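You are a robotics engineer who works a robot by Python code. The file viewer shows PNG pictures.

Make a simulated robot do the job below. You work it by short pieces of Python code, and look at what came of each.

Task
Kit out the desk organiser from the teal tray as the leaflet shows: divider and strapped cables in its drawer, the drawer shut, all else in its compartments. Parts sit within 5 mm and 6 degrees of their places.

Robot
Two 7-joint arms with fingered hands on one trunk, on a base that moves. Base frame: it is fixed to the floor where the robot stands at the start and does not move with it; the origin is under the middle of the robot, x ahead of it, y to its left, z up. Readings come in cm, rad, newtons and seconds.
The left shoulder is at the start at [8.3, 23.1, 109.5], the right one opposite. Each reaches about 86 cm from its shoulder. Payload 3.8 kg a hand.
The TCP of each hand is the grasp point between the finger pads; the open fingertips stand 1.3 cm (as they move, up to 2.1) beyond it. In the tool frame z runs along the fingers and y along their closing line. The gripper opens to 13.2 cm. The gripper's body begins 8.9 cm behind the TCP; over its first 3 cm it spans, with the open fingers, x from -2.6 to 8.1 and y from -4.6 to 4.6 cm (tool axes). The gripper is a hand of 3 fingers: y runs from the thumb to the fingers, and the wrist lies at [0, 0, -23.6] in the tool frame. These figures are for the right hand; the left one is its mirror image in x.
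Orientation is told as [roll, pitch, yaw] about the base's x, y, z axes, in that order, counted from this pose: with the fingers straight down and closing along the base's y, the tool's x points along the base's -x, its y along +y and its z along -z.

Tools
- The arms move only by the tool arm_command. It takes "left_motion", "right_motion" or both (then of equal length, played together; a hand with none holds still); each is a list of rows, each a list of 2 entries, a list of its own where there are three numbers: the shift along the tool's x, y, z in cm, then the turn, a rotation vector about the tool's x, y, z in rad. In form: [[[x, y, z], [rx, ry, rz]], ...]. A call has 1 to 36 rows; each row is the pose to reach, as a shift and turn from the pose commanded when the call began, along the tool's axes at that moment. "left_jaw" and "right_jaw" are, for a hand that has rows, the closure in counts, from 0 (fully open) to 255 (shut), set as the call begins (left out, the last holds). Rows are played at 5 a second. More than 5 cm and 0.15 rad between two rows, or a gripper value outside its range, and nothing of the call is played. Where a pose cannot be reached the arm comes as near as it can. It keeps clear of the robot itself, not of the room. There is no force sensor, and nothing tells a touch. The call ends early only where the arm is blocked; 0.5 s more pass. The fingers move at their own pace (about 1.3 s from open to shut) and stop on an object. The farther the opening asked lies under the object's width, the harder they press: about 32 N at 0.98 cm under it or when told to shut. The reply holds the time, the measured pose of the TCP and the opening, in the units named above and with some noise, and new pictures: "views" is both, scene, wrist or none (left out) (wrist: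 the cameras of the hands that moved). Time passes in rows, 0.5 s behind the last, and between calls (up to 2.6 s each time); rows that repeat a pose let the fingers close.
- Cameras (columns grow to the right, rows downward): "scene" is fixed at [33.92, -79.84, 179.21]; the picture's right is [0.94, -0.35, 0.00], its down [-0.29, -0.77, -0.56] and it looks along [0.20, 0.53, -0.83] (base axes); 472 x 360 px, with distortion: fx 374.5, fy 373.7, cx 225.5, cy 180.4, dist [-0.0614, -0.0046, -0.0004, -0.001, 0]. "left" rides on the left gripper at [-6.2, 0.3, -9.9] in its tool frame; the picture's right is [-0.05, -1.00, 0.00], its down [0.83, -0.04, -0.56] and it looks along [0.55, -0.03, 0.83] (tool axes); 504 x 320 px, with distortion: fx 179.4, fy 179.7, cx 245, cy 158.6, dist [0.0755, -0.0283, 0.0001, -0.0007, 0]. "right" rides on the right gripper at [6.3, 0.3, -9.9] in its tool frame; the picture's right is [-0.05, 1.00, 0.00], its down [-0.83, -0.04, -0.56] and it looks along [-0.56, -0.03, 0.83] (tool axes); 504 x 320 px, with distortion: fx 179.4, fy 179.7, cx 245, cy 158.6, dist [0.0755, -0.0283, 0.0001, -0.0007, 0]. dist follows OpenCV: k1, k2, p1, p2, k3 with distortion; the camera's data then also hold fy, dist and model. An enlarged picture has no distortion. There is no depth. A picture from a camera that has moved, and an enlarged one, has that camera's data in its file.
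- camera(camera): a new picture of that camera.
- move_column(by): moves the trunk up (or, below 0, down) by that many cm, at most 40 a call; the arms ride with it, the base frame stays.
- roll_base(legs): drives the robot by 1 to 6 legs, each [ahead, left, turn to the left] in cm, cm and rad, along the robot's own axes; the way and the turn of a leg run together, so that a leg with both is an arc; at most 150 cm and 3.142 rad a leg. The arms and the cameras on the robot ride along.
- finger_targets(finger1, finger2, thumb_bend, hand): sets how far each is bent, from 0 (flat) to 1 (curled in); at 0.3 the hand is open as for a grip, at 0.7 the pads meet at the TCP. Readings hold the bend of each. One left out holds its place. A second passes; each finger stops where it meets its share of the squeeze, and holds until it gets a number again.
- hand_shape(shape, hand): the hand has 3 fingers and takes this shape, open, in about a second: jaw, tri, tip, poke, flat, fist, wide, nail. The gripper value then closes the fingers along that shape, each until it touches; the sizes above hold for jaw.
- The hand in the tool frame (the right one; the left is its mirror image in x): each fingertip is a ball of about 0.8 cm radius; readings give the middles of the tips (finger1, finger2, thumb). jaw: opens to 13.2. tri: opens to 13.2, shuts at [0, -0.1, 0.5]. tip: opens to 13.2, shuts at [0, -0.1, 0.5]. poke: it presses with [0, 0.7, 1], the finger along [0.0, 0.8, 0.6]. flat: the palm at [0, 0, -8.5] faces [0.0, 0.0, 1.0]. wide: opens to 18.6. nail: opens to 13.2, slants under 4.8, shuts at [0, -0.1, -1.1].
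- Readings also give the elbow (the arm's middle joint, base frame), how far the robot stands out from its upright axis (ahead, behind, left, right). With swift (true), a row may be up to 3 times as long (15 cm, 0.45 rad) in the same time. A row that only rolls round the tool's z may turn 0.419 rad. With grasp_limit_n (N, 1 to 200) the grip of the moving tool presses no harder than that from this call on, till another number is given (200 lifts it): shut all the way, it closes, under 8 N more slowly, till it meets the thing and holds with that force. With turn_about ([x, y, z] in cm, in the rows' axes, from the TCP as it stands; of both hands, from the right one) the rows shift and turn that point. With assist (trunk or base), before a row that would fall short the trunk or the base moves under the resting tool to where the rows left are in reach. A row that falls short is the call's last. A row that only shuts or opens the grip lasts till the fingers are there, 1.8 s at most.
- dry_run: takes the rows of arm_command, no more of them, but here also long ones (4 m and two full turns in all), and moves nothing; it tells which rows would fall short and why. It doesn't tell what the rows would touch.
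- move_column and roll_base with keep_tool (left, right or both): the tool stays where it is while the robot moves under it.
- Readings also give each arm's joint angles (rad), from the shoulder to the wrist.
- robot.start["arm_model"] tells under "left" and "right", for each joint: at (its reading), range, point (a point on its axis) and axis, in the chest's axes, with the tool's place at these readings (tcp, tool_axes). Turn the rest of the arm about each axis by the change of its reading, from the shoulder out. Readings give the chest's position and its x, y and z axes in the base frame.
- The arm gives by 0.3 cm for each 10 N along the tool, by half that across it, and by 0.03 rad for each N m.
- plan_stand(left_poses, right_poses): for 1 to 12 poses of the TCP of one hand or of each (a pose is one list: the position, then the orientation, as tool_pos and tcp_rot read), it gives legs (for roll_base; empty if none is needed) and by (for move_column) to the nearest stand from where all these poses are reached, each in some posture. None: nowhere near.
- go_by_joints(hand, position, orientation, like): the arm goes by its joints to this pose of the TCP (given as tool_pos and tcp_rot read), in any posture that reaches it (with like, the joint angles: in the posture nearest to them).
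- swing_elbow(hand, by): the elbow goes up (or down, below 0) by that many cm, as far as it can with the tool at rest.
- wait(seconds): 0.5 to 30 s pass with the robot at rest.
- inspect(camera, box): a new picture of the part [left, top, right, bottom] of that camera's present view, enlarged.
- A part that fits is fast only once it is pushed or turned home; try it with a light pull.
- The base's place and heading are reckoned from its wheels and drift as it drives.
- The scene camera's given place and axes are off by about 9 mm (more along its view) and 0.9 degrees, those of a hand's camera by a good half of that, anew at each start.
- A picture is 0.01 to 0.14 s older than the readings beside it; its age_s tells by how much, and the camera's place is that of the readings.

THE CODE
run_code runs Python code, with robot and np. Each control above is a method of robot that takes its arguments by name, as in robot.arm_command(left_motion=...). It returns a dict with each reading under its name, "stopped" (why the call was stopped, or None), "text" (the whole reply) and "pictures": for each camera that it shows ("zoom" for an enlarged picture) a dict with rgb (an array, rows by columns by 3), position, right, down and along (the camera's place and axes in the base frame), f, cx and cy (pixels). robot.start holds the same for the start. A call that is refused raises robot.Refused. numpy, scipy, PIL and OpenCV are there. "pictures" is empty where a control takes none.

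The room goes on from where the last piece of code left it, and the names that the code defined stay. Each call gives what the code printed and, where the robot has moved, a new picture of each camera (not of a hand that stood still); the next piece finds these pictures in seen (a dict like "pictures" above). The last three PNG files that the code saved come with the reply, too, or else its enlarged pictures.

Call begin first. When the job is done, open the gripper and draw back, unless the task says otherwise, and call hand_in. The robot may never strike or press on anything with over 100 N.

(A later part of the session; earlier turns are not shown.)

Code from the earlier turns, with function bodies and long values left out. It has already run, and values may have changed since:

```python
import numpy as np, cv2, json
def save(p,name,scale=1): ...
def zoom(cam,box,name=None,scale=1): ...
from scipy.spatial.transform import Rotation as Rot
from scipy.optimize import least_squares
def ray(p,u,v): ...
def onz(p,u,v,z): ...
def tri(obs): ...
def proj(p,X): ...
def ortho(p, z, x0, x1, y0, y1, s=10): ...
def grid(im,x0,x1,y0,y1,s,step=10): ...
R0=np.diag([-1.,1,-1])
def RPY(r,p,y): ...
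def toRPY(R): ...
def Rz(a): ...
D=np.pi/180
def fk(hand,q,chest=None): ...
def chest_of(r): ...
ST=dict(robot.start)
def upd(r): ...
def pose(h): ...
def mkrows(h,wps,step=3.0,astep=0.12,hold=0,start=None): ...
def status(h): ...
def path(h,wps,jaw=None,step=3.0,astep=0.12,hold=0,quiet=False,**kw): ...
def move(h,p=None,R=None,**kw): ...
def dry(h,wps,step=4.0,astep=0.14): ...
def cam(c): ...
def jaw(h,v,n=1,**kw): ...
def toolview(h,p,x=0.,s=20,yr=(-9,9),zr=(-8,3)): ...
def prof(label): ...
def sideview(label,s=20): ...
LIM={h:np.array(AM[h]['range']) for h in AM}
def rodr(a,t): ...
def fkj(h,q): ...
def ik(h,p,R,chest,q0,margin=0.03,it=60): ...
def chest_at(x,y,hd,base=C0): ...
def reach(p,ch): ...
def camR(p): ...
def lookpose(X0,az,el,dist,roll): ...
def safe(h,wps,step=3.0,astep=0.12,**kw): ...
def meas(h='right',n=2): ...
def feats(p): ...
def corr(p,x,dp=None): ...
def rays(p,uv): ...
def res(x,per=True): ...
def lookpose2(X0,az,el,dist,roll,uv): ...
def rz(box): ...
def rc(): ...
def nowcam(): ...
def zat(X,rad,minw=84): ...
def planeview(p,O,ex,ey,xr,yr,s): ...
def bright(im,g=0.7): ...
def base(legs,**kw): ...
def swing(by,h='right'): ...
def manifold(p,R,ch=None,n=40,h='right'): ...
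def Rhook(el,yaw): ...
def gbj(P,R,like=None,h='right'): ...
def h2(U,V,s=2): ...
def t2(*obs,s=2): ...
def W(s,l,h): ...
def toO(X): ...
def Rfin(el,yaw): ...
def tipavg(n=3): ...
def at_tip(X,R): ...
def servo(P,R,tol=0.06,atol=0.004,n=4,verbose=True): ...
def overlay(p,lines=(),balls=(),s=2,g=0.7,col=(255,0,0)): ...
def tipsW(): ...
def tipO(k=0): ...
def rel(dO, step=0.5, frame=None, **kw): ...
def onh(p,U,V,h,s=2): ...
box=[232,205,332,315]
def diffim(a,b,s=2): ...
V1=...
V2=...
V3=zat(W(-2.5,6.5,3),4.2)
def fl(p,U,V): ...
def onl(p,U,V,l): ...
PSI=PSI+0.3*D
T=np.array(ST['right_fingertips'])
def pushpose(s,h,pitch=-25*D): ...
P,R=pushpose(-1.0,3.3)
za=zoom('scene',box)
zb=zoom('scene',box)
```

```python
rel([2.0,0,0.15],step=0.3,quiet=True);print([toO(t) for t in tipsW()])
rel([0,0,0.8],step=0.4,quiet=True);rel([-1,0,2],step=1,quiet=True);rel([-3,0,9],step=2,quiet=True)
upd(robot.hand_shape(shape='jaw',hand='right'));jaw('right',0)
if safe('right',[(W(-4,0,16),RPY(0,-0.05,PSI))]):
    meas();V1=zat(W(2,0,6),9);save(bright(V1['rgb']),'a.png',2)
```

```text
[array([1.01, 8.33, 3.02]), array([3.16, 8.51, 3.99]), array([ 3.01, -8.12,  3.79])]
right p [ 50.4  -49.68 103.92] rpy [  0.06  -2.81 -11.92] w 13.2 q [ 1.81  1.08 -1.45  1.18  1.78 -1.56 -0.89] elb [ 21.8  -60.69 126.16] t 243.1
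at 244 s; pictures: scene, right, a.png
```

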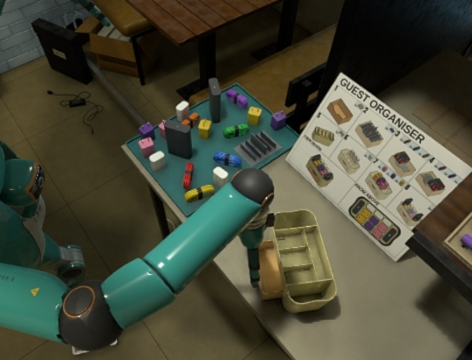

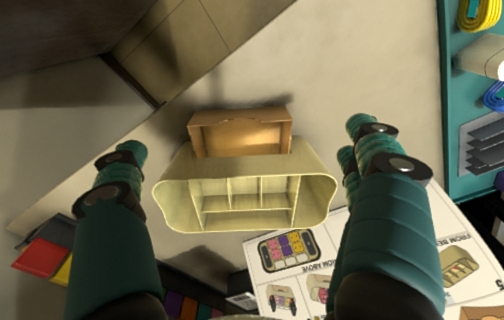

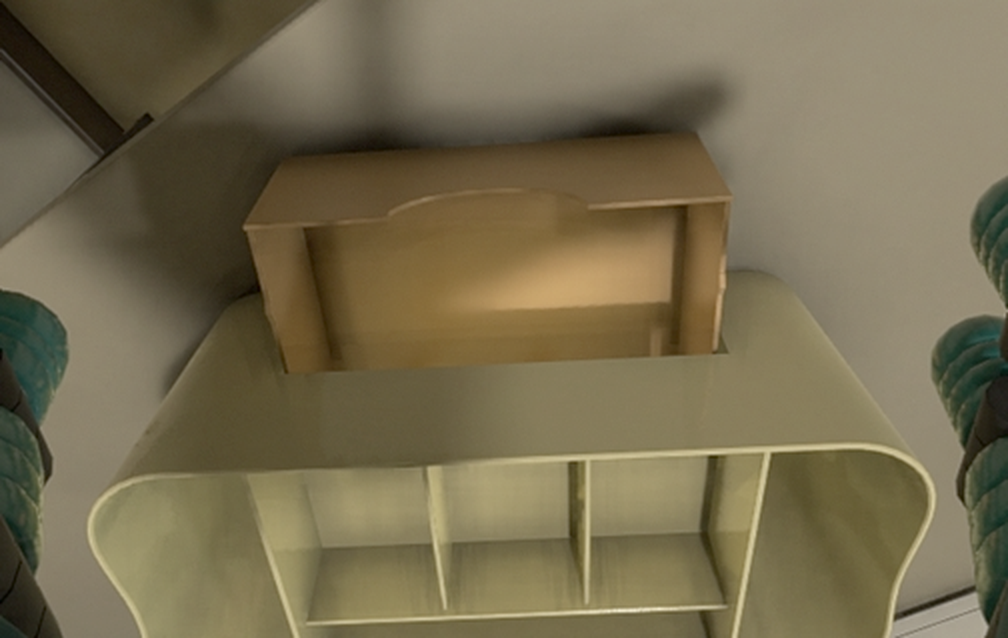

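```python
a,b=onh(V1,283,375,5.55),onh(V1,729,352,5.55);c,d=onh(V1,244,228,5.22),onh(V1,732,196,5.22);print(a,b,c,d)
def frame_from(a,b):  # right, left points in O coords -> centre, yaw offset
    m=(a+b)/2;return m,np.arctan2(-(b[0]-a[0]),b[1]-a[1])
m,dy=frame_from(a,b);m2,dy2=frame_from(c,d);print(m,dy/D,m2,dy2/D)
DF=W(m2[0],m2[1],0);DPSI=PSI+dy2
OF=W(m[0],m[1],0);PSI=PSI+dy
print(OF,PSI/D,toO(DF))
```

```text
[ 3.82 -6.54  5.55] [3.73 6.71 5.55] [-0.86 -6.67  5.22] [-1.09  6.35  5.22]
[3.77 0.08 5.55] 0.3706633509935792 [-0.97 -0.16  5.22] 0.9869965460007718
[ 57.95 -51.7   87.95] -11.42707834754592 [-4.75 -0.21  0.  ]
at 244 s; pictures: none, as the robot has not moved
```

```python
upd(robot.finger_targets(finger1=0.45,finger2=0.45,thumb_bend=0.45,hand='right'))
upd(robot.finger_targets(finger1=0.9,hand='right'));upd(robot.wait(seconds=0.5));T=np.array(ST['right_fingertips']);print(T,ST['right_bend'])
def hookpose(s,h,l=0.,pitch=-3*D):
    def f(g):
        R=RPY(0,pitch,PSI+g[0]);a=Rz(-PSI)@R@T[1];b=Rz(-PSI)@R@T[2];return [(a[0]-0.76)-(b[0]-0.84)]
    g=least_squares(f,[0]).x[0];R=RPY(0,pitch,PSI+g);a=Rz(-PSI)@R@T[1];b=Rz(-PSI)@R@T[2]
    return W(s-b[0]+0.84,l-(a[1]+b[1])/2,h-b[2]),R
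safe('right',[hookpose(-3.8,12,-0.1),hookpose(-3.8,7.5,-0.1)]);servo(*hookpose(-3.8,7,-0.1),tol=0.2,atol=0.02,n=3)
move('right',*hookpose(-3.8,4.0,-0.1),step=0.8);print([toO(t) for t in tipsW()])
za=zoom('scene',box)
rel([-2.7,0,0],step=0.3);print([toO(t) for t in tipsW()])
zb=zoom('scene',box);save(diffim(za,zb),'a.png')
```

```text
[[ 1.18 -1.97 -2.51]
 [-1.23  4.86  0.59]
 [ 0.   -4.98  0.41]] [0.9, 0.45, 0.37]
right p [ 54.35 -51.17  95.68] rpy [ 0.06 -2.98 -3.67] w 1.84 q [ 1.68  0.93 -1.47  0.92  1.75 -1.43 -1.18] elb [ 23.92 -58.   121.45] t 248.5
  err [-0.01  0.04 -0.39] 0.14
  err [ 0.05 -0.01  0.06] 0.18
right p [ 54.41 -51.17  92.45] rpy [-0.11 -2.86 -3.78] w 1.86 q [ 1.62  0.91 -1.47  0.91  1.73 -1.39 -1.18] elb [ 24.12 -57.59 119.62] t 253.1
[array([-4.67, -2.25,  7.07]), array([-2.97,  4.8 ,  3.96]), array([-2.97, -4.09,  4.69])]
right p [ 51.59 -50.58  92.23] rpy [-0.11 -2.86 -3.78] w 1.86 q [ 1.61  1.01 -1.46  1.12  1.71 -1.36 -1.06] elb [ 22.62 -60.08 120.12] t 255.4
[array([-7.55, -2.23,  6.85]), array([-5.85,  4.82,  3.74]), array([-5.85, -4.07,  4.47])]
at 255 s; pictures: scene, right, a.png
```

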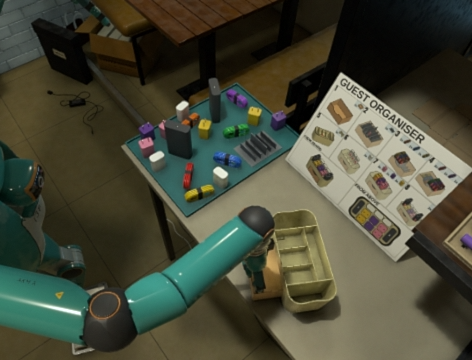

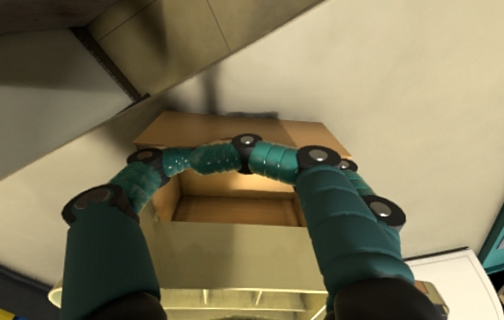

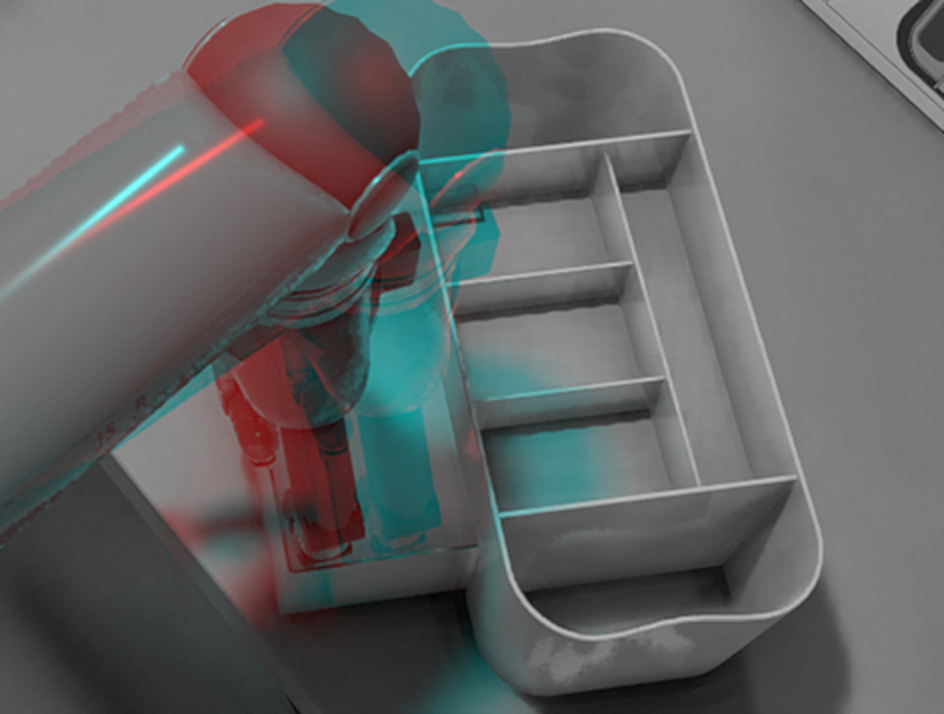

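```python
zd=zoom('scene',[222,118,292,172],'a.png',2)
zd2=zoom('scene',[130,70,305,225],'b.png',2)
```

```text
at 255 s; pictures: a.png, b.png
```

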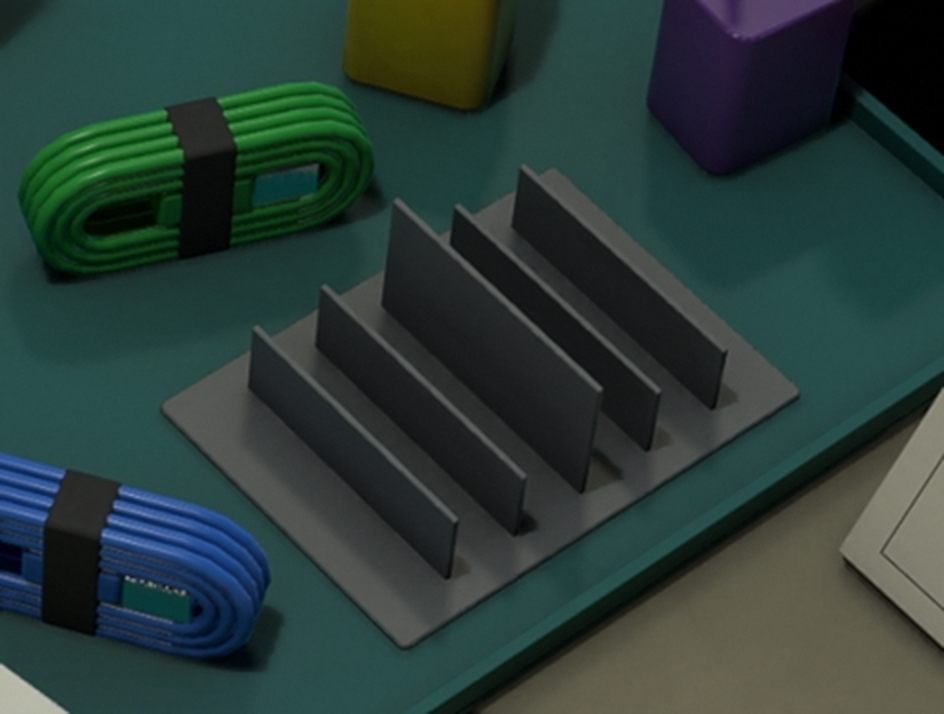

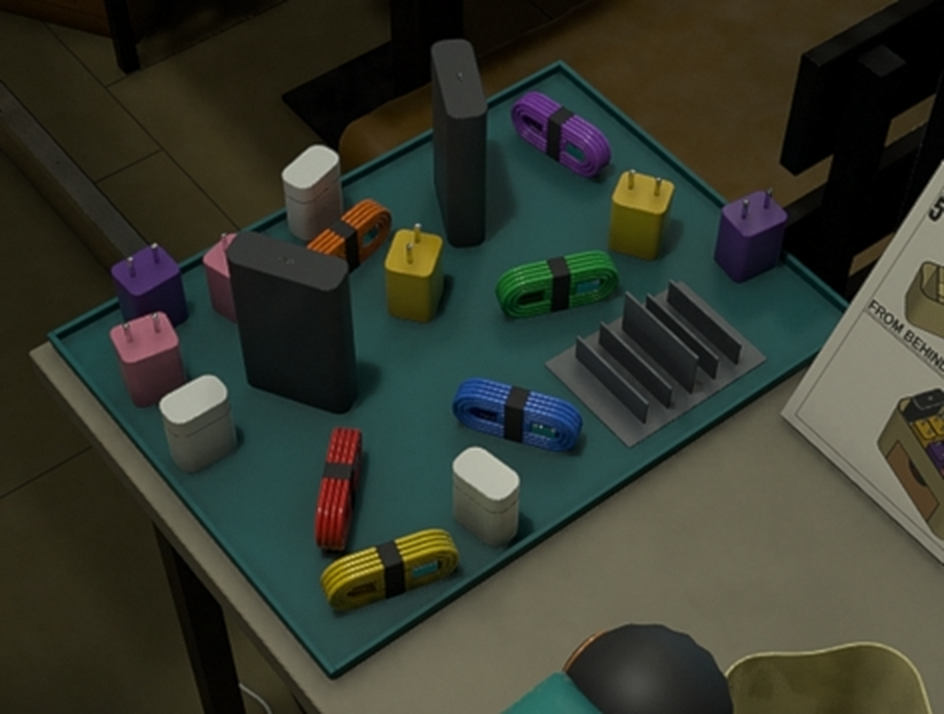

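```python
cs=[onz(zd,*h2(*uv),88.5) for uv in [(158,406),(404,649),(802,391),(553,167)]]
print(cs,[np.linalg.norm(cs[i]-cs[(i+1)%4]) for i in range(4)])
def height(p,bot,top,z0):
    b=onz(p,*h2(*bot),z0);o,d=ray(p,*h2(*top));t=(b[:2]-o[:2])@d[:2]/(d[:2]@d[:2]);return b,(o+t*d)[2]-z0
for bt in [((449,577),(457,519)),((516,535),(524,476)),((583,491),(601,390)),((649,450),(660,390)),((714,408),(727,349)),((383,305),(397,199))]: print(height(zd,*bt,88.5))
```

```text
[array([ 61.91, -11.15,  88.5 ]), array([ 64.63, -19.8 ,  88.5 ]), array([ 76.45, -16.04,  88.5 ]), array([73.74, -7.45, 88.5 ])] [np.float64(9.06825941993474), np.float64(12.398042750895451), np.float64(9.002092471250323), np.float64(12.391148586008702)]
(array([ 66.41, -18.24,  88.5 ]), np.float64(2.1864125433763064))
(array([ 68.35, -17.65,  88.5 ]), np.float64(2.207751961705924))
(array([ 70.34, -17.  ,  88.5 ]), np.float64(3.7302915147515847))
(array([ 72.3 , -16.42,  88.5 ]), np.float64(2.2270718952374153))
(array([ 74.27, -15.79,  88.5 ]), np.float64(2.1878780846165853))
(array([ 68.12, -10.1 ,  88.5 ]), np.float64(3.827960909182579))
at 255 s; pictures: none, as the robot has not moved
```

```python
za=zoom('scene',box)
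rel([-2.5,0,0],step=0.3);print([toO(t) for t in tipsW()])
zb=zoom('scene',box);save(diffim(za,zb),'a.png')
meas();V4=zat(W(-0.5,0,4.5),6);save(bright(V4['rgb']),'b.png',2)
```

```text
right p [ 49.14 -50.03  92.37] rpy [-0.11 -2.86 -3.78] w 1.95 q [ 1.64  1.09 -1.5   1.3   1.72 -1.34 -0.96] elb [ 21.5  -62.25 121.65] t 257.6
[array([-10.06,  -2.18,   6.99]), array([-8.36,  4.87,  3.88]), array([-8.4 , -3.98,  4.5 ])]
at 259 s; pictures: scene, right, a.png, b.png
```

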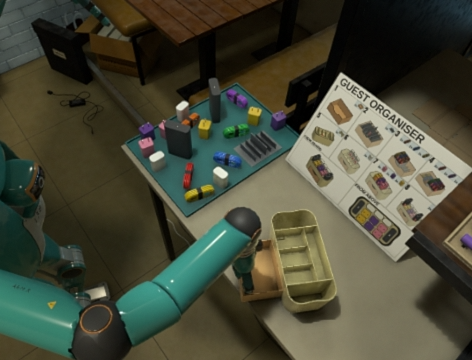

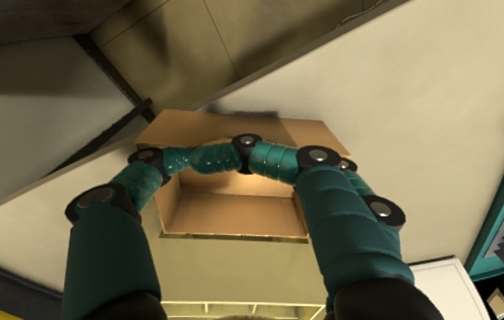

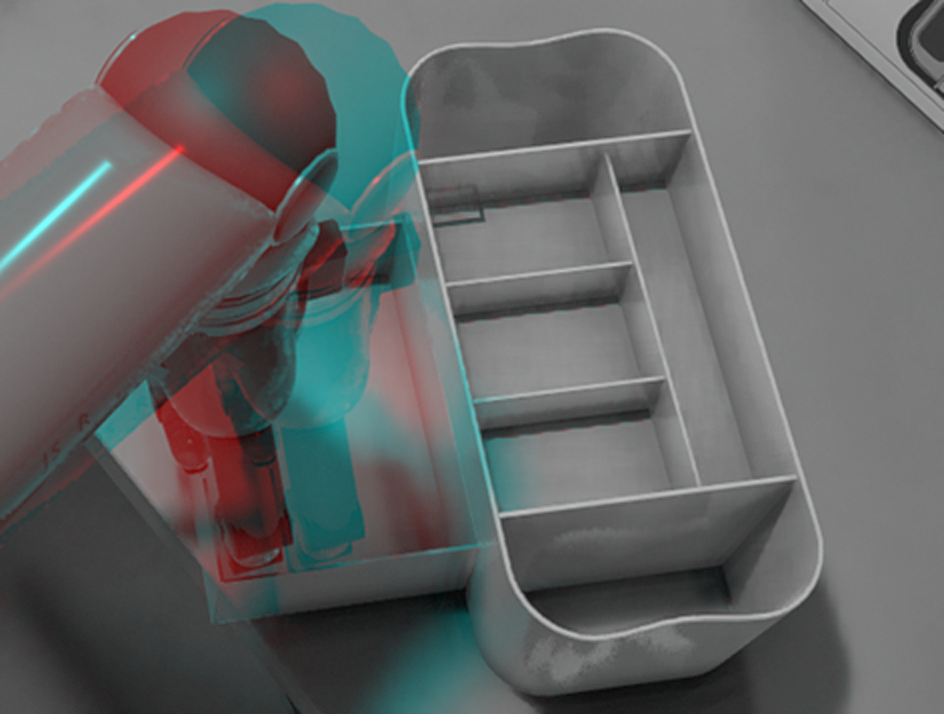

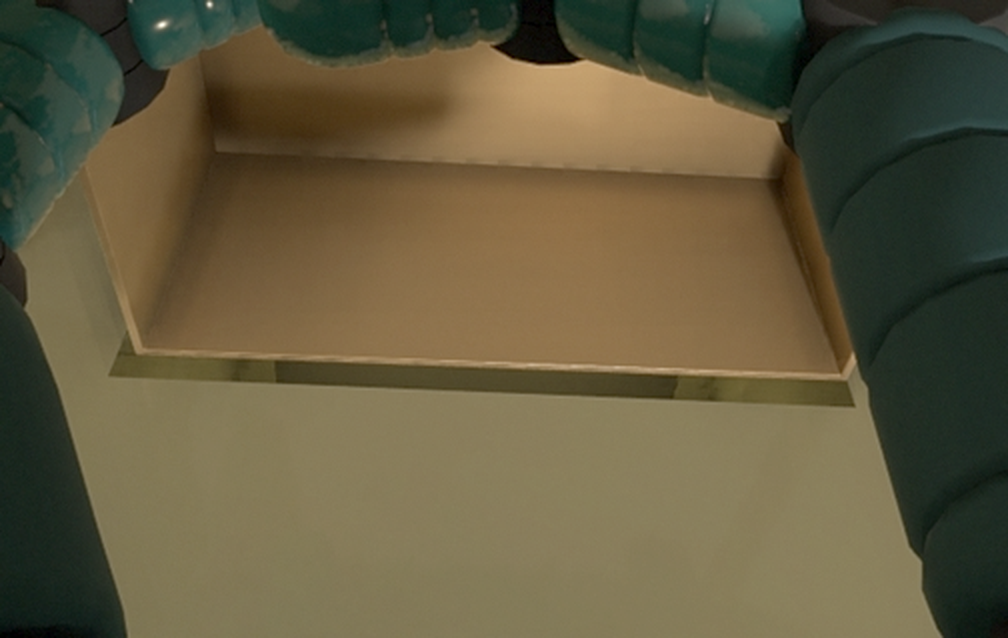

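```python
print('rear top',onh(V4,138,352,5.0),onh(V4,849,377,5.0));print('cav',onh(V4,108,376,5.55),onh(V4,855,407,5.55));print('rear bot',onh(V4,216,152,.15),onh(V4,783,178,.15))
rel([0.4,0,0],quiet=True);rel([0.3,0,4],step=1,quiet=True);rel([0,0,7],step=2,quiet=True)
upd(robot.hand_shape(shape='jaw',hand='right'));jaw('right',0)
if safe('right',[(W(-5,0,14),RPY(0,0.05,PSI))]):
    meas();V5=zat(W(-4,0,4),7);save(bright(V5['rgb']),'a.png',2)
```

```text
rear top [ 0.05 -6.62  5.  ] [-0.04  6.38  5.  ]
cav [-0.09 -6.92  5.55] [0.02 6.35 5.55]
rear bot [ 0.07 -6.56  0.15] [-0.02  6.25  0.15]
right p [ 52.77 -50.7  101.95] rpy [  0.06   2.69 -11.75] w 13.19 q [ 1.78  0.91 -1.46  0.81  1.81 -1.65 -1.09] elb [ 24.44 -56.33 124.01] t 263.9
at 265 s; pictures: scene, right, a.png
```

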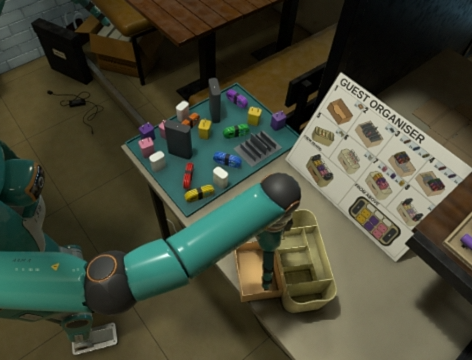

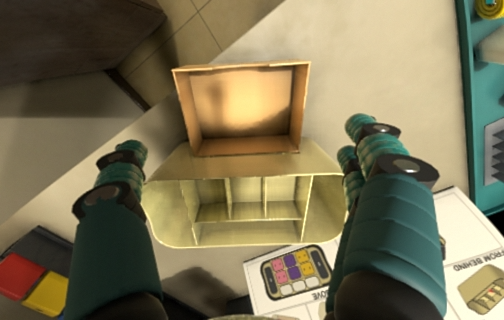

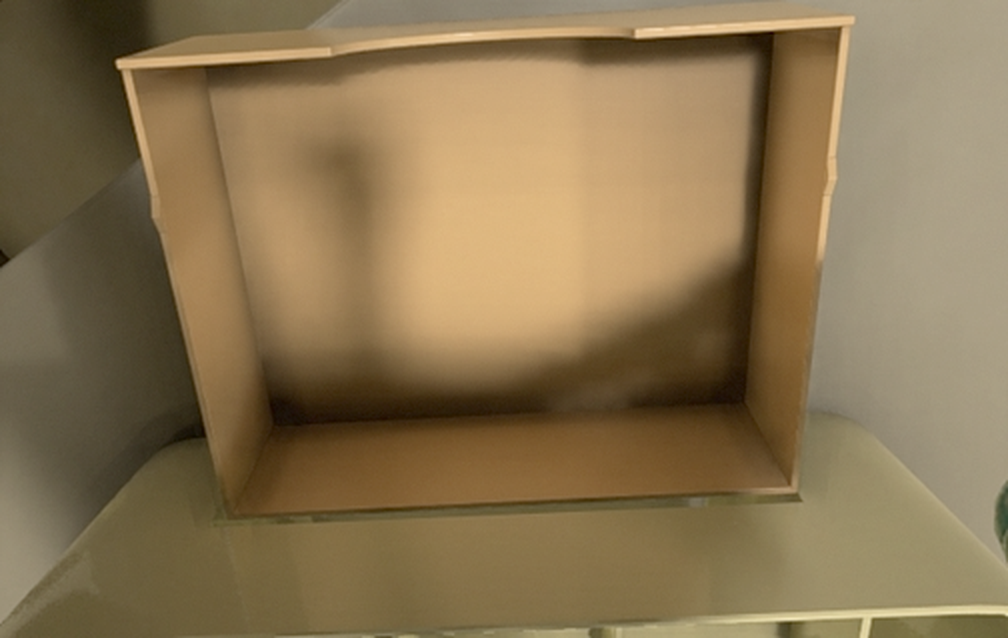

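```python
for k,(U,V,h) in dict(fR=(116,62,5.2),fL=(855,17,5.2),inR=(131,71,5.0),inL=(840,27,5.0),rinR=(235,515,5.0),rinL=(793,488,5.0),cavR=(214,524,5.55),cavL=(803,501,5.55),botR=(273,427,.15),botL=(745,403,.15),fbR=(194,38,0),fbL=(786,2,0)).items(): print(k,onh(V5,U,V,h))
V5b=zat(W(0,-5.5,5),1.5);V5c=zat(W(0,5.5,5),1.5)
save(bright(np.vstack([V5b['rgb'],V5c['rgb']])),'a.png',1.5)
```

```text
fR [-9.59 -6.57  5.2 ]
fL [-9.6   6.56  5.2 ]
inR [-9.42 -6.41  5.  ]
inL [-9.44  6.38  5.  ]
rinR [-0.06 -6.36  5.  ]
rinL [-0.06  6.48  5.  ]
cavR [-0.17 -6.69  5.55]
cavL [-0.02  6.56  5.55]
botR [-0.03 -6.45  0.15]
botL [-0.03  6.43  0.15]
fbR [-9.59 -6.57  0.  ]
fbL [-9.59  6.67  0.  ]
at 265 s; pictures: a.png
```

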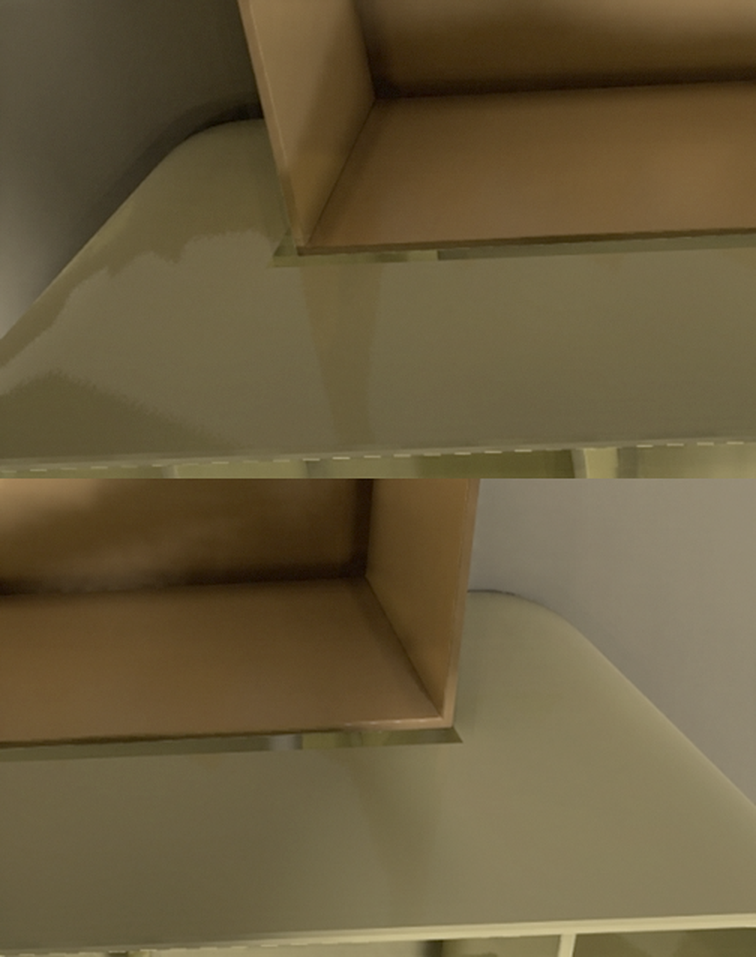

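```python
def chest_rel(t):
    pit=np.interp(t,[0,10.2],[26.8,9.4])*D;pos=np.array([np.interp(t,[0,10.2],[4.1,-0.9]),0,107.5+t])
    return pos,Rot.from_euler('y',pit).as_matrix()
def best_margin(p,R,ch):
    best=-1;bq=None
    for s0 in ([1.2,1.1,-0.7,1.5,1.3,-1.7,0],[1.8,1.1,-1.4,1.5,1.7,-1.6,0],[2.3,1.3,-1.9,1.9,1.7,-1.3,0]):
        q,e,pts=ik('right',p,R,ch,s0,margin=0.05,it=40)
        if e<0.1 and q[1]<1.7:
            m=min((q-LIM['right'][:,0])[:6].min(),(LIM['right'][:,1]-q)[:6].min())
            if m>best:best,bq=m,q
    return best
TT=dict(div=(69,-13.5,91),divH=(69,-13.5,104),yc=(47,-23,91),ycH=(47,-23,104),green=(65,-4,91),bank=(61,4,100),bankH=(61,4,114),ych=(72,-2,92),pink=(36,-3,92),pinkH=(36,-3,106),case=(38,-8,92),dr=(53,-51,92),drH=(53,-51,106),org=(66,-58,100),orgH=(61,-62,114))
print(list(TT))
for x,y,hd,t in [(6,-15,20,0),(6,-15,20,5),(8,-14,20,5),(6,-15,26,0),(6,-15,26,5),(8,-14,26,5),(8,-14,26,10)]:
    ch=chest_at(x,y,hd*D,chest_rel(t));print((x,y,hd,t),np.array([best_margin(p,RPY(0,0,-11*D),ch) for p in TT.values()]))
```

```text
['div', 'divH', 'yc', 'ycH', 'green', 'bank', 'bankH', 'ych', 'pink', 'pinkH', 'case', 'dr', 'drH', 'org', 'orgH']
(6, -15, 20, 0) [ 0.62  0.35  0.1   0.26  0.62  0.44  0.09  0.5   0.36  0.28  0.23 -1.   -1.   -1.   -1.  ]
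(6, -15, 20, 5) [ 0.72  0.48  0.17  0.28  0.71  0.52  0.2   0.43  0.4   0.43  0.28 -1.   -1.   -1.   -1.  ]
(8, -14, 20, 5) [ 0.72  0.5   0.11  0.21  0.74  0.56  0.27  0.6   0.34  0.4   0.21 -1.   -1.   -1.   -1.  ]
(6, -15, 26, 0) [ 0.63  0.35  0.05  0.21  0.64  0.46  0.15  0.54  0.27  0.28  0.14 -1.   -1.   -1.   -1.  ]
(6, -15, 26, 5) [ 0.69  0.5   0.11  0.2   0.73  0.57  0.27  0.61  0.32  0.42  0.19 -1.   -1.   -1.   -1.  ]
(8, -14, 26, 5) [ 0.68  0.51 -1.    0.13  0.73  0.59  0.3   0.66  0.25  0.38  0.12 -1.   -1.   -1.   -1.  ]
(8, -14, 26, 10) [ 0.65  0.63  0.13  0.14  0.69  0.68  0.41  0.69  0.34  0.39  0.21 -1.   -1.   -1.   -1.  ]
at 265 s; pictures: none, as the robot has not moved
```

```python
def best_margin(p,R,ch,ret=False):
    best=-1;bq=None
    for s0 in ([1.2,1.1,-0.7,1.5,1.3,-1.7,0],[1.8,1.1,-1.4,1.5,1.7,-1.6,0],[2.3,1.3,-1.9,1.9,1.7,-1.3,0],[1.8,2.0,-1.2,1.8,1.7,-1.5,0],[2.3,2.0,-1.8,1.8,1.9,-1.5,0]):
        q,e,pts=ik('right',p,R,ch,s0,margin=0.05,it=40)
        if e<0.1:
            m=min((q-LIM['right'][:,0])[:6].min(),(LIM['right'][:,1]-q)[:6].min())
            if m>best:best,bq=m,q
    return (best,bq) if ret else best
for x,y,hd,t in [(6,-15,20,0),(6,-15,20,5),(6,-15,26,5),(8,-14,26,10),(8,-18,15,5),(6,-15,32,5)]:
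    ch=chest_at(x,y,hd*D,chest_rel(t));print((x,y,hd,t),np.array([best_margin(p,RPY(0,0,-11*D),ch) for p in TT.values()]))
ch=chest_at(6,-15,20*D,chest_rel(5))
for k,p in TT.items(): print(k,best_margin(p,RPY(0,0,-11*D),ch,True)[1])
```

```text
(6, -15, 20, 0) [0.62 0.35 0.11 0.29 0.62 0.44 0.09 0.5  0.36 0.28 0.23 0.26 0.11 0.34 0.05]
(6, -15, 20, 5) [0.72 0.48 0.17 0.28 0.71 0.52 0.2  0.43 0.41 0.47 0.28 0.42 0.28 0.46 0.11]
(6, -15, 26, 5) [0.69 0.5  0.11 0.2  0.73 0.57 0.27 0.61 0.32 0.44 0.19 0.24 0.23 0.46 0.26]
(8, -14, 26, 10) [0.65 0.63 0.13 0.14 0.69 0.68 0.41 0.69 0.34 0.39 0.21 0.37 0.26 0.6  0.31]
(8, -18, 15, 5) [ 0.7   0.46  0.24  0.34  0.67  0.46 -1.   -1.    0.55  0.45  0.41  0.42  0.38  0.49  0.05]
(6, -15, 32, 5) [ 0.65  0.49 -1.    0.13  0.69  0.59  0.3   0.67  0.23  0.36  0.11  0.08  0.06  0.37  0.13]
div [ 2.06  0.92 -1.84  1.26  1.99 -1.28 -0.38]
divH [ 2.25  0.94 -1.81  1.15  2.08 -1.53 -0.44]
yc [ 2.22  1.41 -1.93  2.34  1.73 -1.16  0.24]
ycH [ 1.92  1.46 -1.11  2.23  2.   -1.68  0.23]
green [ 2.08  0.71 -1.8   1.18  1.99 -1.3  -0.22]
bank [ 2.22  0.52 -1.72  0.98  2.08 -1.48 -0.18]
bankH [ 2.4   0.4  -1.7   0.55  2.16 -1.8  -0.37]
ych [ 2.01  0.42 -1.77  0.47  2.05 -1.48 -0.6 ]
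pink [ 1.9   0.65 -1.3   2.11  1.65 -1.53  0.83]
pinkH [ 2.5   0.8  -1.55  1.99  2.19 -1.35  0.58]
case [ 1.91  0.84 -1.34  2.24  1.68 -1.47  0.78]
dr [ 1.61  2.15 -1.53  2.07  1.82 -1.27 -0.78]
drH [ 1.79  2.16 -1.25  1.93  1.96 -1.72 -0.8 ]
org [ 2.24  1.85 -2.    1.32  1.88 -1.55 -1.18]
orgH [ 0.36  2.07  0.1   1.09  1.95 -1.9  -1.32]
at 265 s; pictures: none, as the robot has not moved
```

```python
safe('right',[(W(-8,0,20),RPY(0,-0.1,PSI)),((36,-45,115),RPY(0,-0.15,PSI))])
x,y,hd=ST['robot x, y, heading']
d=Rz(-hd)@np.array([6-x,-15-y,0])
base([[float(d[0]),float(d[1]),0],[0,0,20*D-hd]])
r=upd(robot.move_column(by=-5.0));print(r['stopped'],ST['chest position'],ST['trunk travel left (down, up)']);status('right');status('left')
```

```text
right p [ 35.99 -44.69 115.28] rpy [  0.    -8.48 -11.69] w 13.19 q [ 2.05  1.39 -1.35  1.86  1.9  -1.69 -0.44] elb [ 13.66 -66.27 132.08] t 267.0
[] None [6.81, -14.64, 0.36]
None [9.12, -13.8, 111.7] [-41.6, 6.6]
right p [ 56.95 -23.1  110.18] rpy [-0.29 -8.08  9.17] w 13.19 q [ 1.78  1.34 -0.69  1.95  1.81 -2.01 -0.28] elb [ 49.99 -49.55 119.17] t 270.9
left p [ 31.84  30.67 120.88] rpy [ -0.4  -28.53  40.97] w 13.18 q [ 2.07  1.7  -0.73  2.08 -1.33  2.01 -0.31] elb [  5.09  40.04 124.61] t 270.9
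at 271 s; pictures: scene, right, left
```

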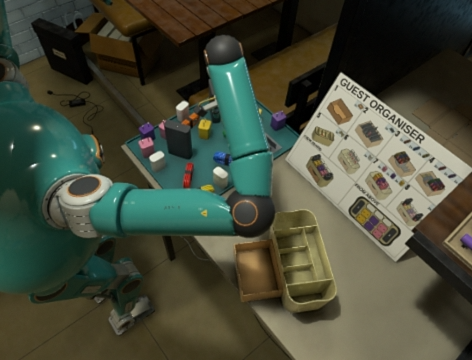

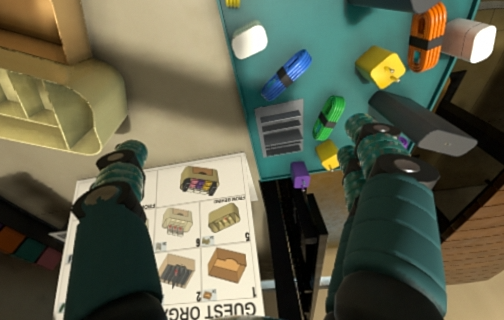

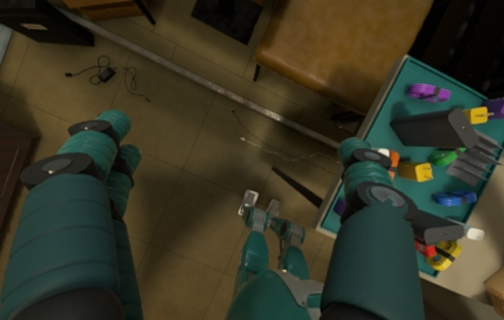

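```python
Xd=np.array([69.2,-13.6,89.5])
def go(wps,h='right',minel=108,**kw):
    r=safe(h,wps,**kw)
    if r is not None and ST[h+'_elbow'][2]<minel: print('LOW ELBOW',ST[h+'_elbow'])
    return r is not None
if go([((62,-18,106),RPY(0,0.05,18*D))]):
    meas();D1=zat(Xd,6.5);save(bright(D1['rgb']),'a.png',2)
if go([((66,-16,107),RPY(0,0,-30*D)),((68,-11,106),RPY(0,0,-72*D))]):
    meas();D2=zat(Xd,6.0);save(bright(D2['rgb']),'b.png',2)
```

```text
right p [ 62.35 -18.11 106.11] rpy [ 0.17  2.75 18.22] w 13.19 q [ 1.96  1.19 -1.09  1.57  1.84 -1.89 -0.63] elb [ 52.04 -43.84 120.62] t 272.2
right p [ 67.84 -10.81 106.05] rpy [  0.11   0.29 -72.02] w 13.19 q [ 2.12  0.96 -1.32  1.22  1.81 -1.77  0.8 ] elb [ 52.63 -35.67 122.81] t 276.7
at 278 s; pictures: scene, right, a.png, b.png
```

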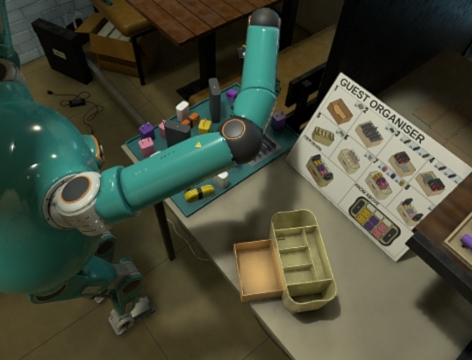

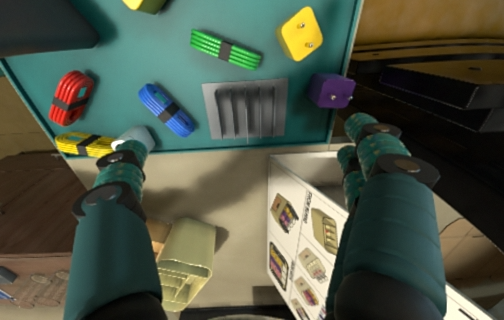

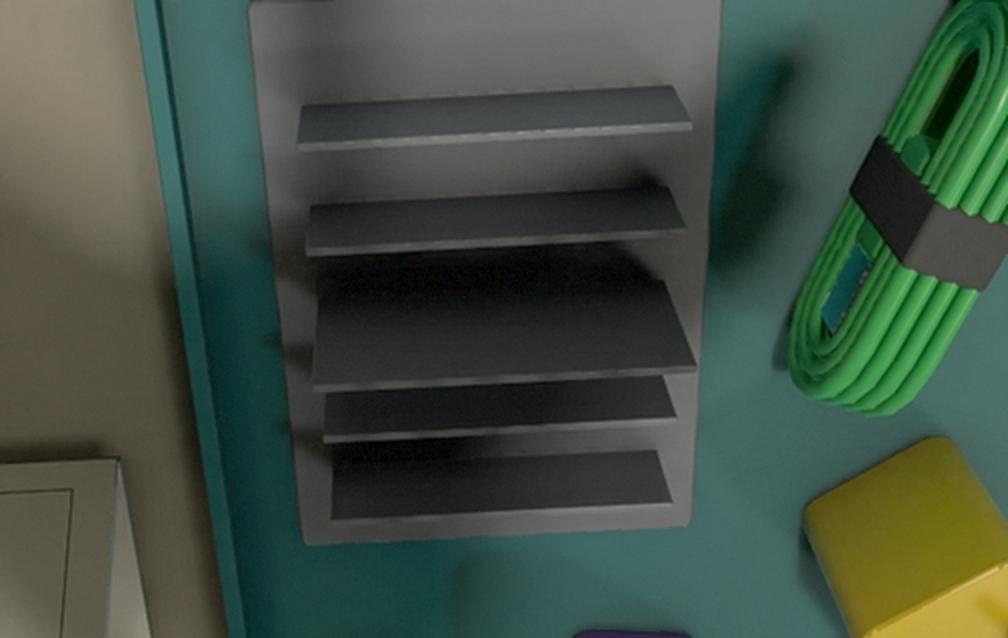

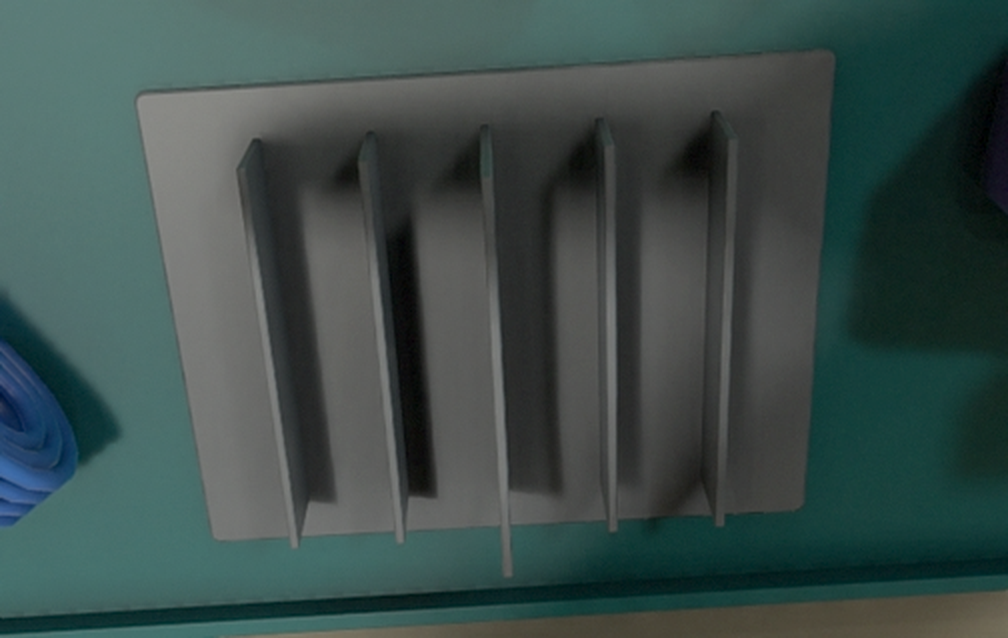

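```python
K=dict(nR=t2((D1,249,1),(D2,214,541)),fR=t2((D1,303,546),(D2,803,511)),fL=t2((D1,689,526),(D2,835,49)),cR=t2((D1,313,387),(D2,508,576)),cL=t2((D1,696,369),(D2,487,176)),
 f1R=t2((D1,298,147),(D2,295,547)),f1L=t2((D1,691,126),(D2,243,178)),f5R=t2((D1,331,521),(D2,720,526)),f5L=t2((D1,672,505),(D2,732,140)))
for k,v in K.items(): print(k,v)
DC=(K['cR'][0]+K['cL'][0])/2;v=sum(K[a][0]-K[b][0] for a,b in [('cR','cL'),('f1R','f1L'),('f5R','f5L')]);DYAW=np.arctan2(v[1],v[0]);print(DC,DYAW/D)
for k,v in K.items(): print(k,Rz(-DYAW)@(v[0]-DC))
```

```text
nR (array([ 64.67, -20.13,  88.51]), [0.02, 0.02])
fR (array([ 76.42, -16.25,  88.54]), [0.0, 0.0])
fL (array([73.67, -7.8 , 88.37]), [0.05, 0.05])
cR (array([ 70.26, -17.37,  92.27]), [0.0, 0.0])
cL (array([ 68.03, -10.58,  92.22]), [0.04, 0.04])
f1R (array([ 66.36, -18.66,  90.71]), [0.01, 0.01])
f1L (array([ 64.14, -11.98,  90.81]), [0.03, 0.03])
f5R (array([ 74.2 , -16.09,  90.64]), [0.01, 0.01])
f5L (array([71.92, -9.31, 90.65]), [0.02, 0.02])
[ 69.15 -13.98  92.25] -71.61340905864064
nR [ 4.42 -6.19 -3.74]
fR [ 4.45  6.19 -3.71]
fL [-4.44  6.24 -3.88]
cR [ 3.57 -0.01  0.03]
cL [-3.57  0.01 -0.03]
f1R [ 3.56 -4.12 -1.54]
f1L [-3.48 -4.13 -1.44]
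f5R [ 3.6   4.13 -1.61]
f5L [-3.56  4.11 -1.6 ]
at 278 s; pictures: none, as the robot has not moved
```

```python
def cnt(w): return int(round(255*(1-w/13.2)))
def servo(P,R,tol=0.08,atol=0.006,n=4,verbose=False):
    for i in range(n):
        p,Rm=meas(n=2);e=np.array(P)-p;a=np.linalg.norm(Rot.from_matrix(Rm.T@R).as_rotvec())
        if verbose: print('  err',e,round(a/D,2))
        if (np.linalg.norm(e)<tol and a<atol) or i==n-1: break
        move('right',p+e*(1 if np.linalg.norm(e)>0.3 else 0.8),R,quiet=True,step=1.0)
    print('servo err',e,round(a/D,2),'n',i);return e
Rg=RPY(0,0,DYAW);Pg=np.array([DC[0],DC[1],92.15])
jaw('right',cnt(1.4));print(ST['right_gripper_width'],ST['right_fingertips'])
go([(Pg+[0,0,8],Rg),(Pg+[0,0,2.2],Rg,1.5)]);servo(Pg+[0,0,2.0],Rg,tol=0.12)
move('right',Pg,Rg,step=0.5,quiet=True);servo(Pg,Rg,tol=0.1,n=3)
print([Rz(-DYAW)@(t-DC) for t in tipsW()])
z=zat(DC-[0,0,1],3.5);save(overlay(z,[[K['cR'][0],K['cL'][0]]],[(t,r) for t,r in zip(tipsW(),(.76,.76,.84))]),'a.png')
```

```text
1.51 [[1.17, 1.5, 0.52], [-1.16, 1.42, 0.55], [-0.03, -1.58, 0.44]]
right p [ 69.31 -13.75  94.22] rpy [ -0.23  -0.06 -71.85] w 1.51 q [ 1.91  1.02 -1.36  1.34  1.72 -1.57  0.79] elb [ 53.12 -39.01 117.47] t 282.9
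servo err [ 0.09 -0.06  0.03] 0.2 n 2
servo err [ 0.06  0.02 -0.03] 0.26 n 1
[array([-1.17,  1.44, -0.58]), array([ 1.16,  1.35, -0.61]), array([ 0.02, -1.65, -0.51])]
at 291 s; pictures: scene, right, a.png
```

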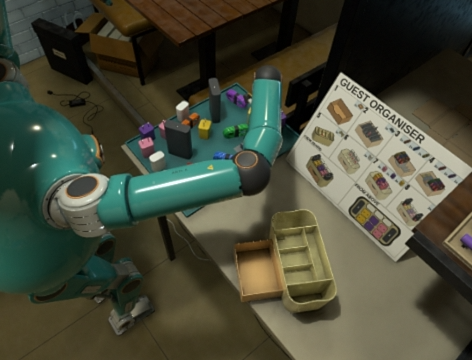

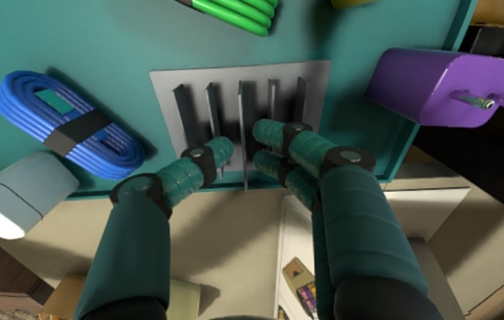

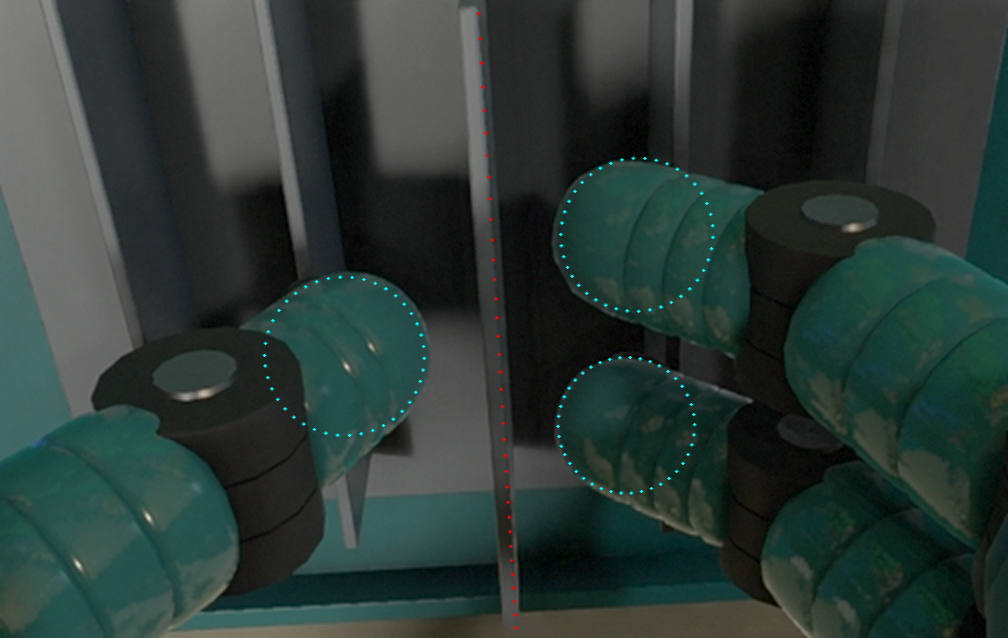

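```python
jaw('right',255,grasp_limit_n=10);meas();print(ST['right_gripper_width'],ST['right_fingertips'],ST['right_bend'])
rel([0,0,3],step=0.6);meas();print(ST['right_gripper_width'],ST['right_fingertips'])
P,R=pose('right');G1=zat(P+R@np.array([0,0,3.0]),6.0);save(bright(G1['rgb']),'a.png',2)
```

```text
0.0 [[1.22, 0.69, 0.59], [-1.18, 0.73, 0.57], [0.0, -0.79, 0.28]] [0.71, 0.71, 0.71]
right p [ 69.12 -14.09  95.15] rpy [  0.11   0.   -71.91] w 0.0 q [ 1.93  1.04 -1.37  1.37  1.74 -1.57  0.8 ] elb [ 52.95 -39.54 118.45] t 294.7
0.0 [[1.22, 0.69, 0.59], [-1.18, 0.73, 0.57], [0.0, -0.79, 0.28]]
at 296 s; pictures: scene, right, a.png
```

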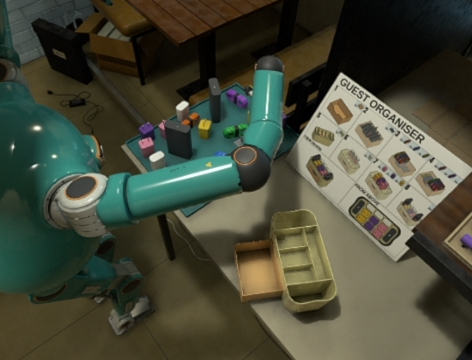

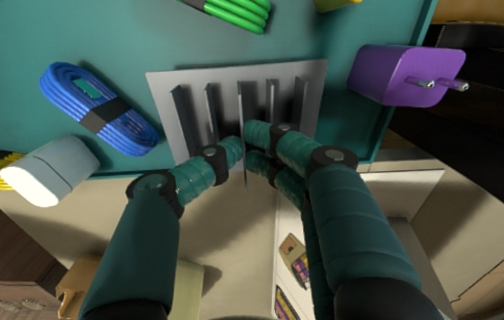

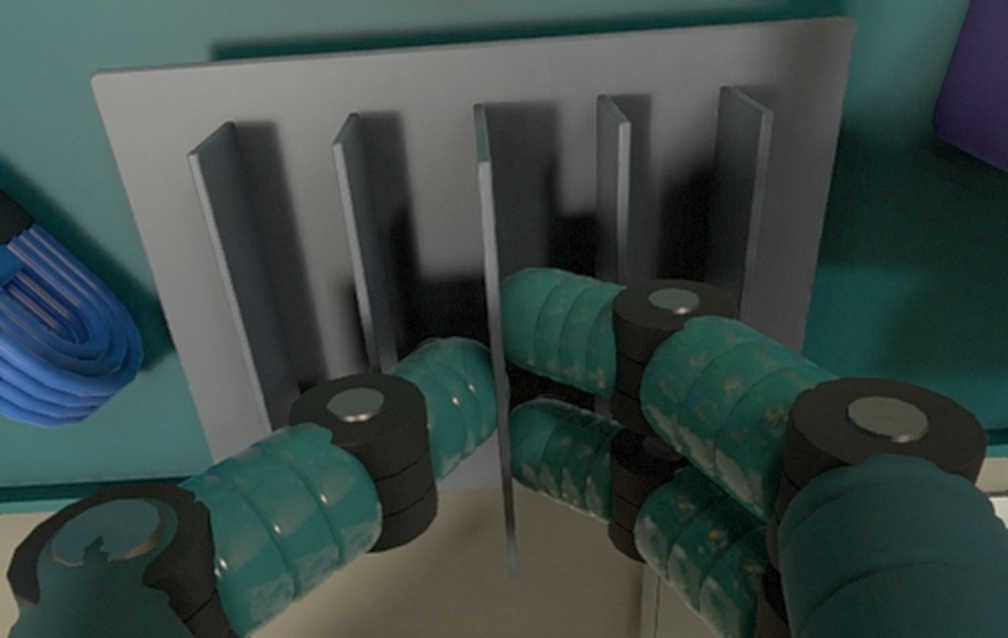

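```python
def fitpose(obs,p0,R0_,dof=(0,1,2,3,4,5),s=2,prior=None):
    # obs: list of (pic, X or (Xa,Xb) model line, U, V); returns p,R of the model in world
    dof=list(dof)
    def T(x):
        v=np.zeros(6);v[dof]=x;return p0+v[:3],Rot.from_rotvec(v[3:]).as_matrix()@R0_
    def f(x):
        p,R=T(x);out=[]
        for pic,X,U,V in obs:
            uv=np.array(h2(U,V,s));X=np.array(X,float)
            if X.ndim==1: out+=list(proj(pic,p+R@X)[0]-uv)
            else:
                a,b=proj(pic,p+X@R.T);t=(b-a)/np.linalg.norm(b-a);out.append(t[0]*(uv-a)[1]-t[1]*(uv-a)[0])
        if prior is not None: out+=list(x/np.array(prior)[dof])
        return np.array(out)
    r=least_squares(f,np.zeros(len(dof)),loss='soft_l1');p,R=T(r.x)
    return p,R,float(np.sqrt(np.mean(r.fun**2)))
ys=np.array([-2,-1,0,1,2])*2.063
obs=[(G1,(-4.44,-6.2,-3.77),91,73),(G1,(-4.44,6.2,-3.77),857,16),(G1,(3.57,0,0),513,577),(G1,[(4.44,-6,-3.77),(4.44,6,-3.77)],470,490),(G1,[(-4,-6.2,-3.77),(4,-6.2,-3.77)],212,465),(G1,[(-4,6.2,-3.77),(4,6.2,-3.77)],803,355)]
for y,t,b in zip(ys,[(193,154),(337,143),(484,163),(624,123),(767,110)],[(231,122),(355,113),(479,104),(603,96),(725,87)]):
    obs+=[(G1,(-3.57,y,0 if y==0 else -1.57),*t),(G1,(-3.57,y,-3.77),*b)]
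p,Rd,e=fitpose(obs,DC+[0,0,3],Rz(DYAW));P,R=pose('right')
HP=R.T@(p-P);HR=R.T@Rd;print(p,Rot.from_matrix(Rz(-DYAW)@Rd).as_rotvec()/D,e,HP,Rot.from_matrix(R0@HR).as_rotvec()/D)
go([((68,-16,104),None),((60,-34,108),RPY(0,0,-35*D)),(W(-6,0,19),RPY(0,0,PSI))])
meas();G2=rc();save(bright(G2['rgb']),'a.png',2)
```

```text
[ 69.2  -14.04  95.39] [-1.92 -0.75  0.15] 0.6702420894852021 [ 0.01  0.1  -0.24] [-2.04 -0.76  0.44]
right p [ 52.19 -50.36 106.75] rpy [  0.    -0.11 -11.57] w 0.0 q [ 1.95  2.24 -1.26  2.    1.98 -1.8  -0.75] elb [ 27.1  -64.82 122.08] t 299.8
at 301 s; pictures: scene, right, a.png
```

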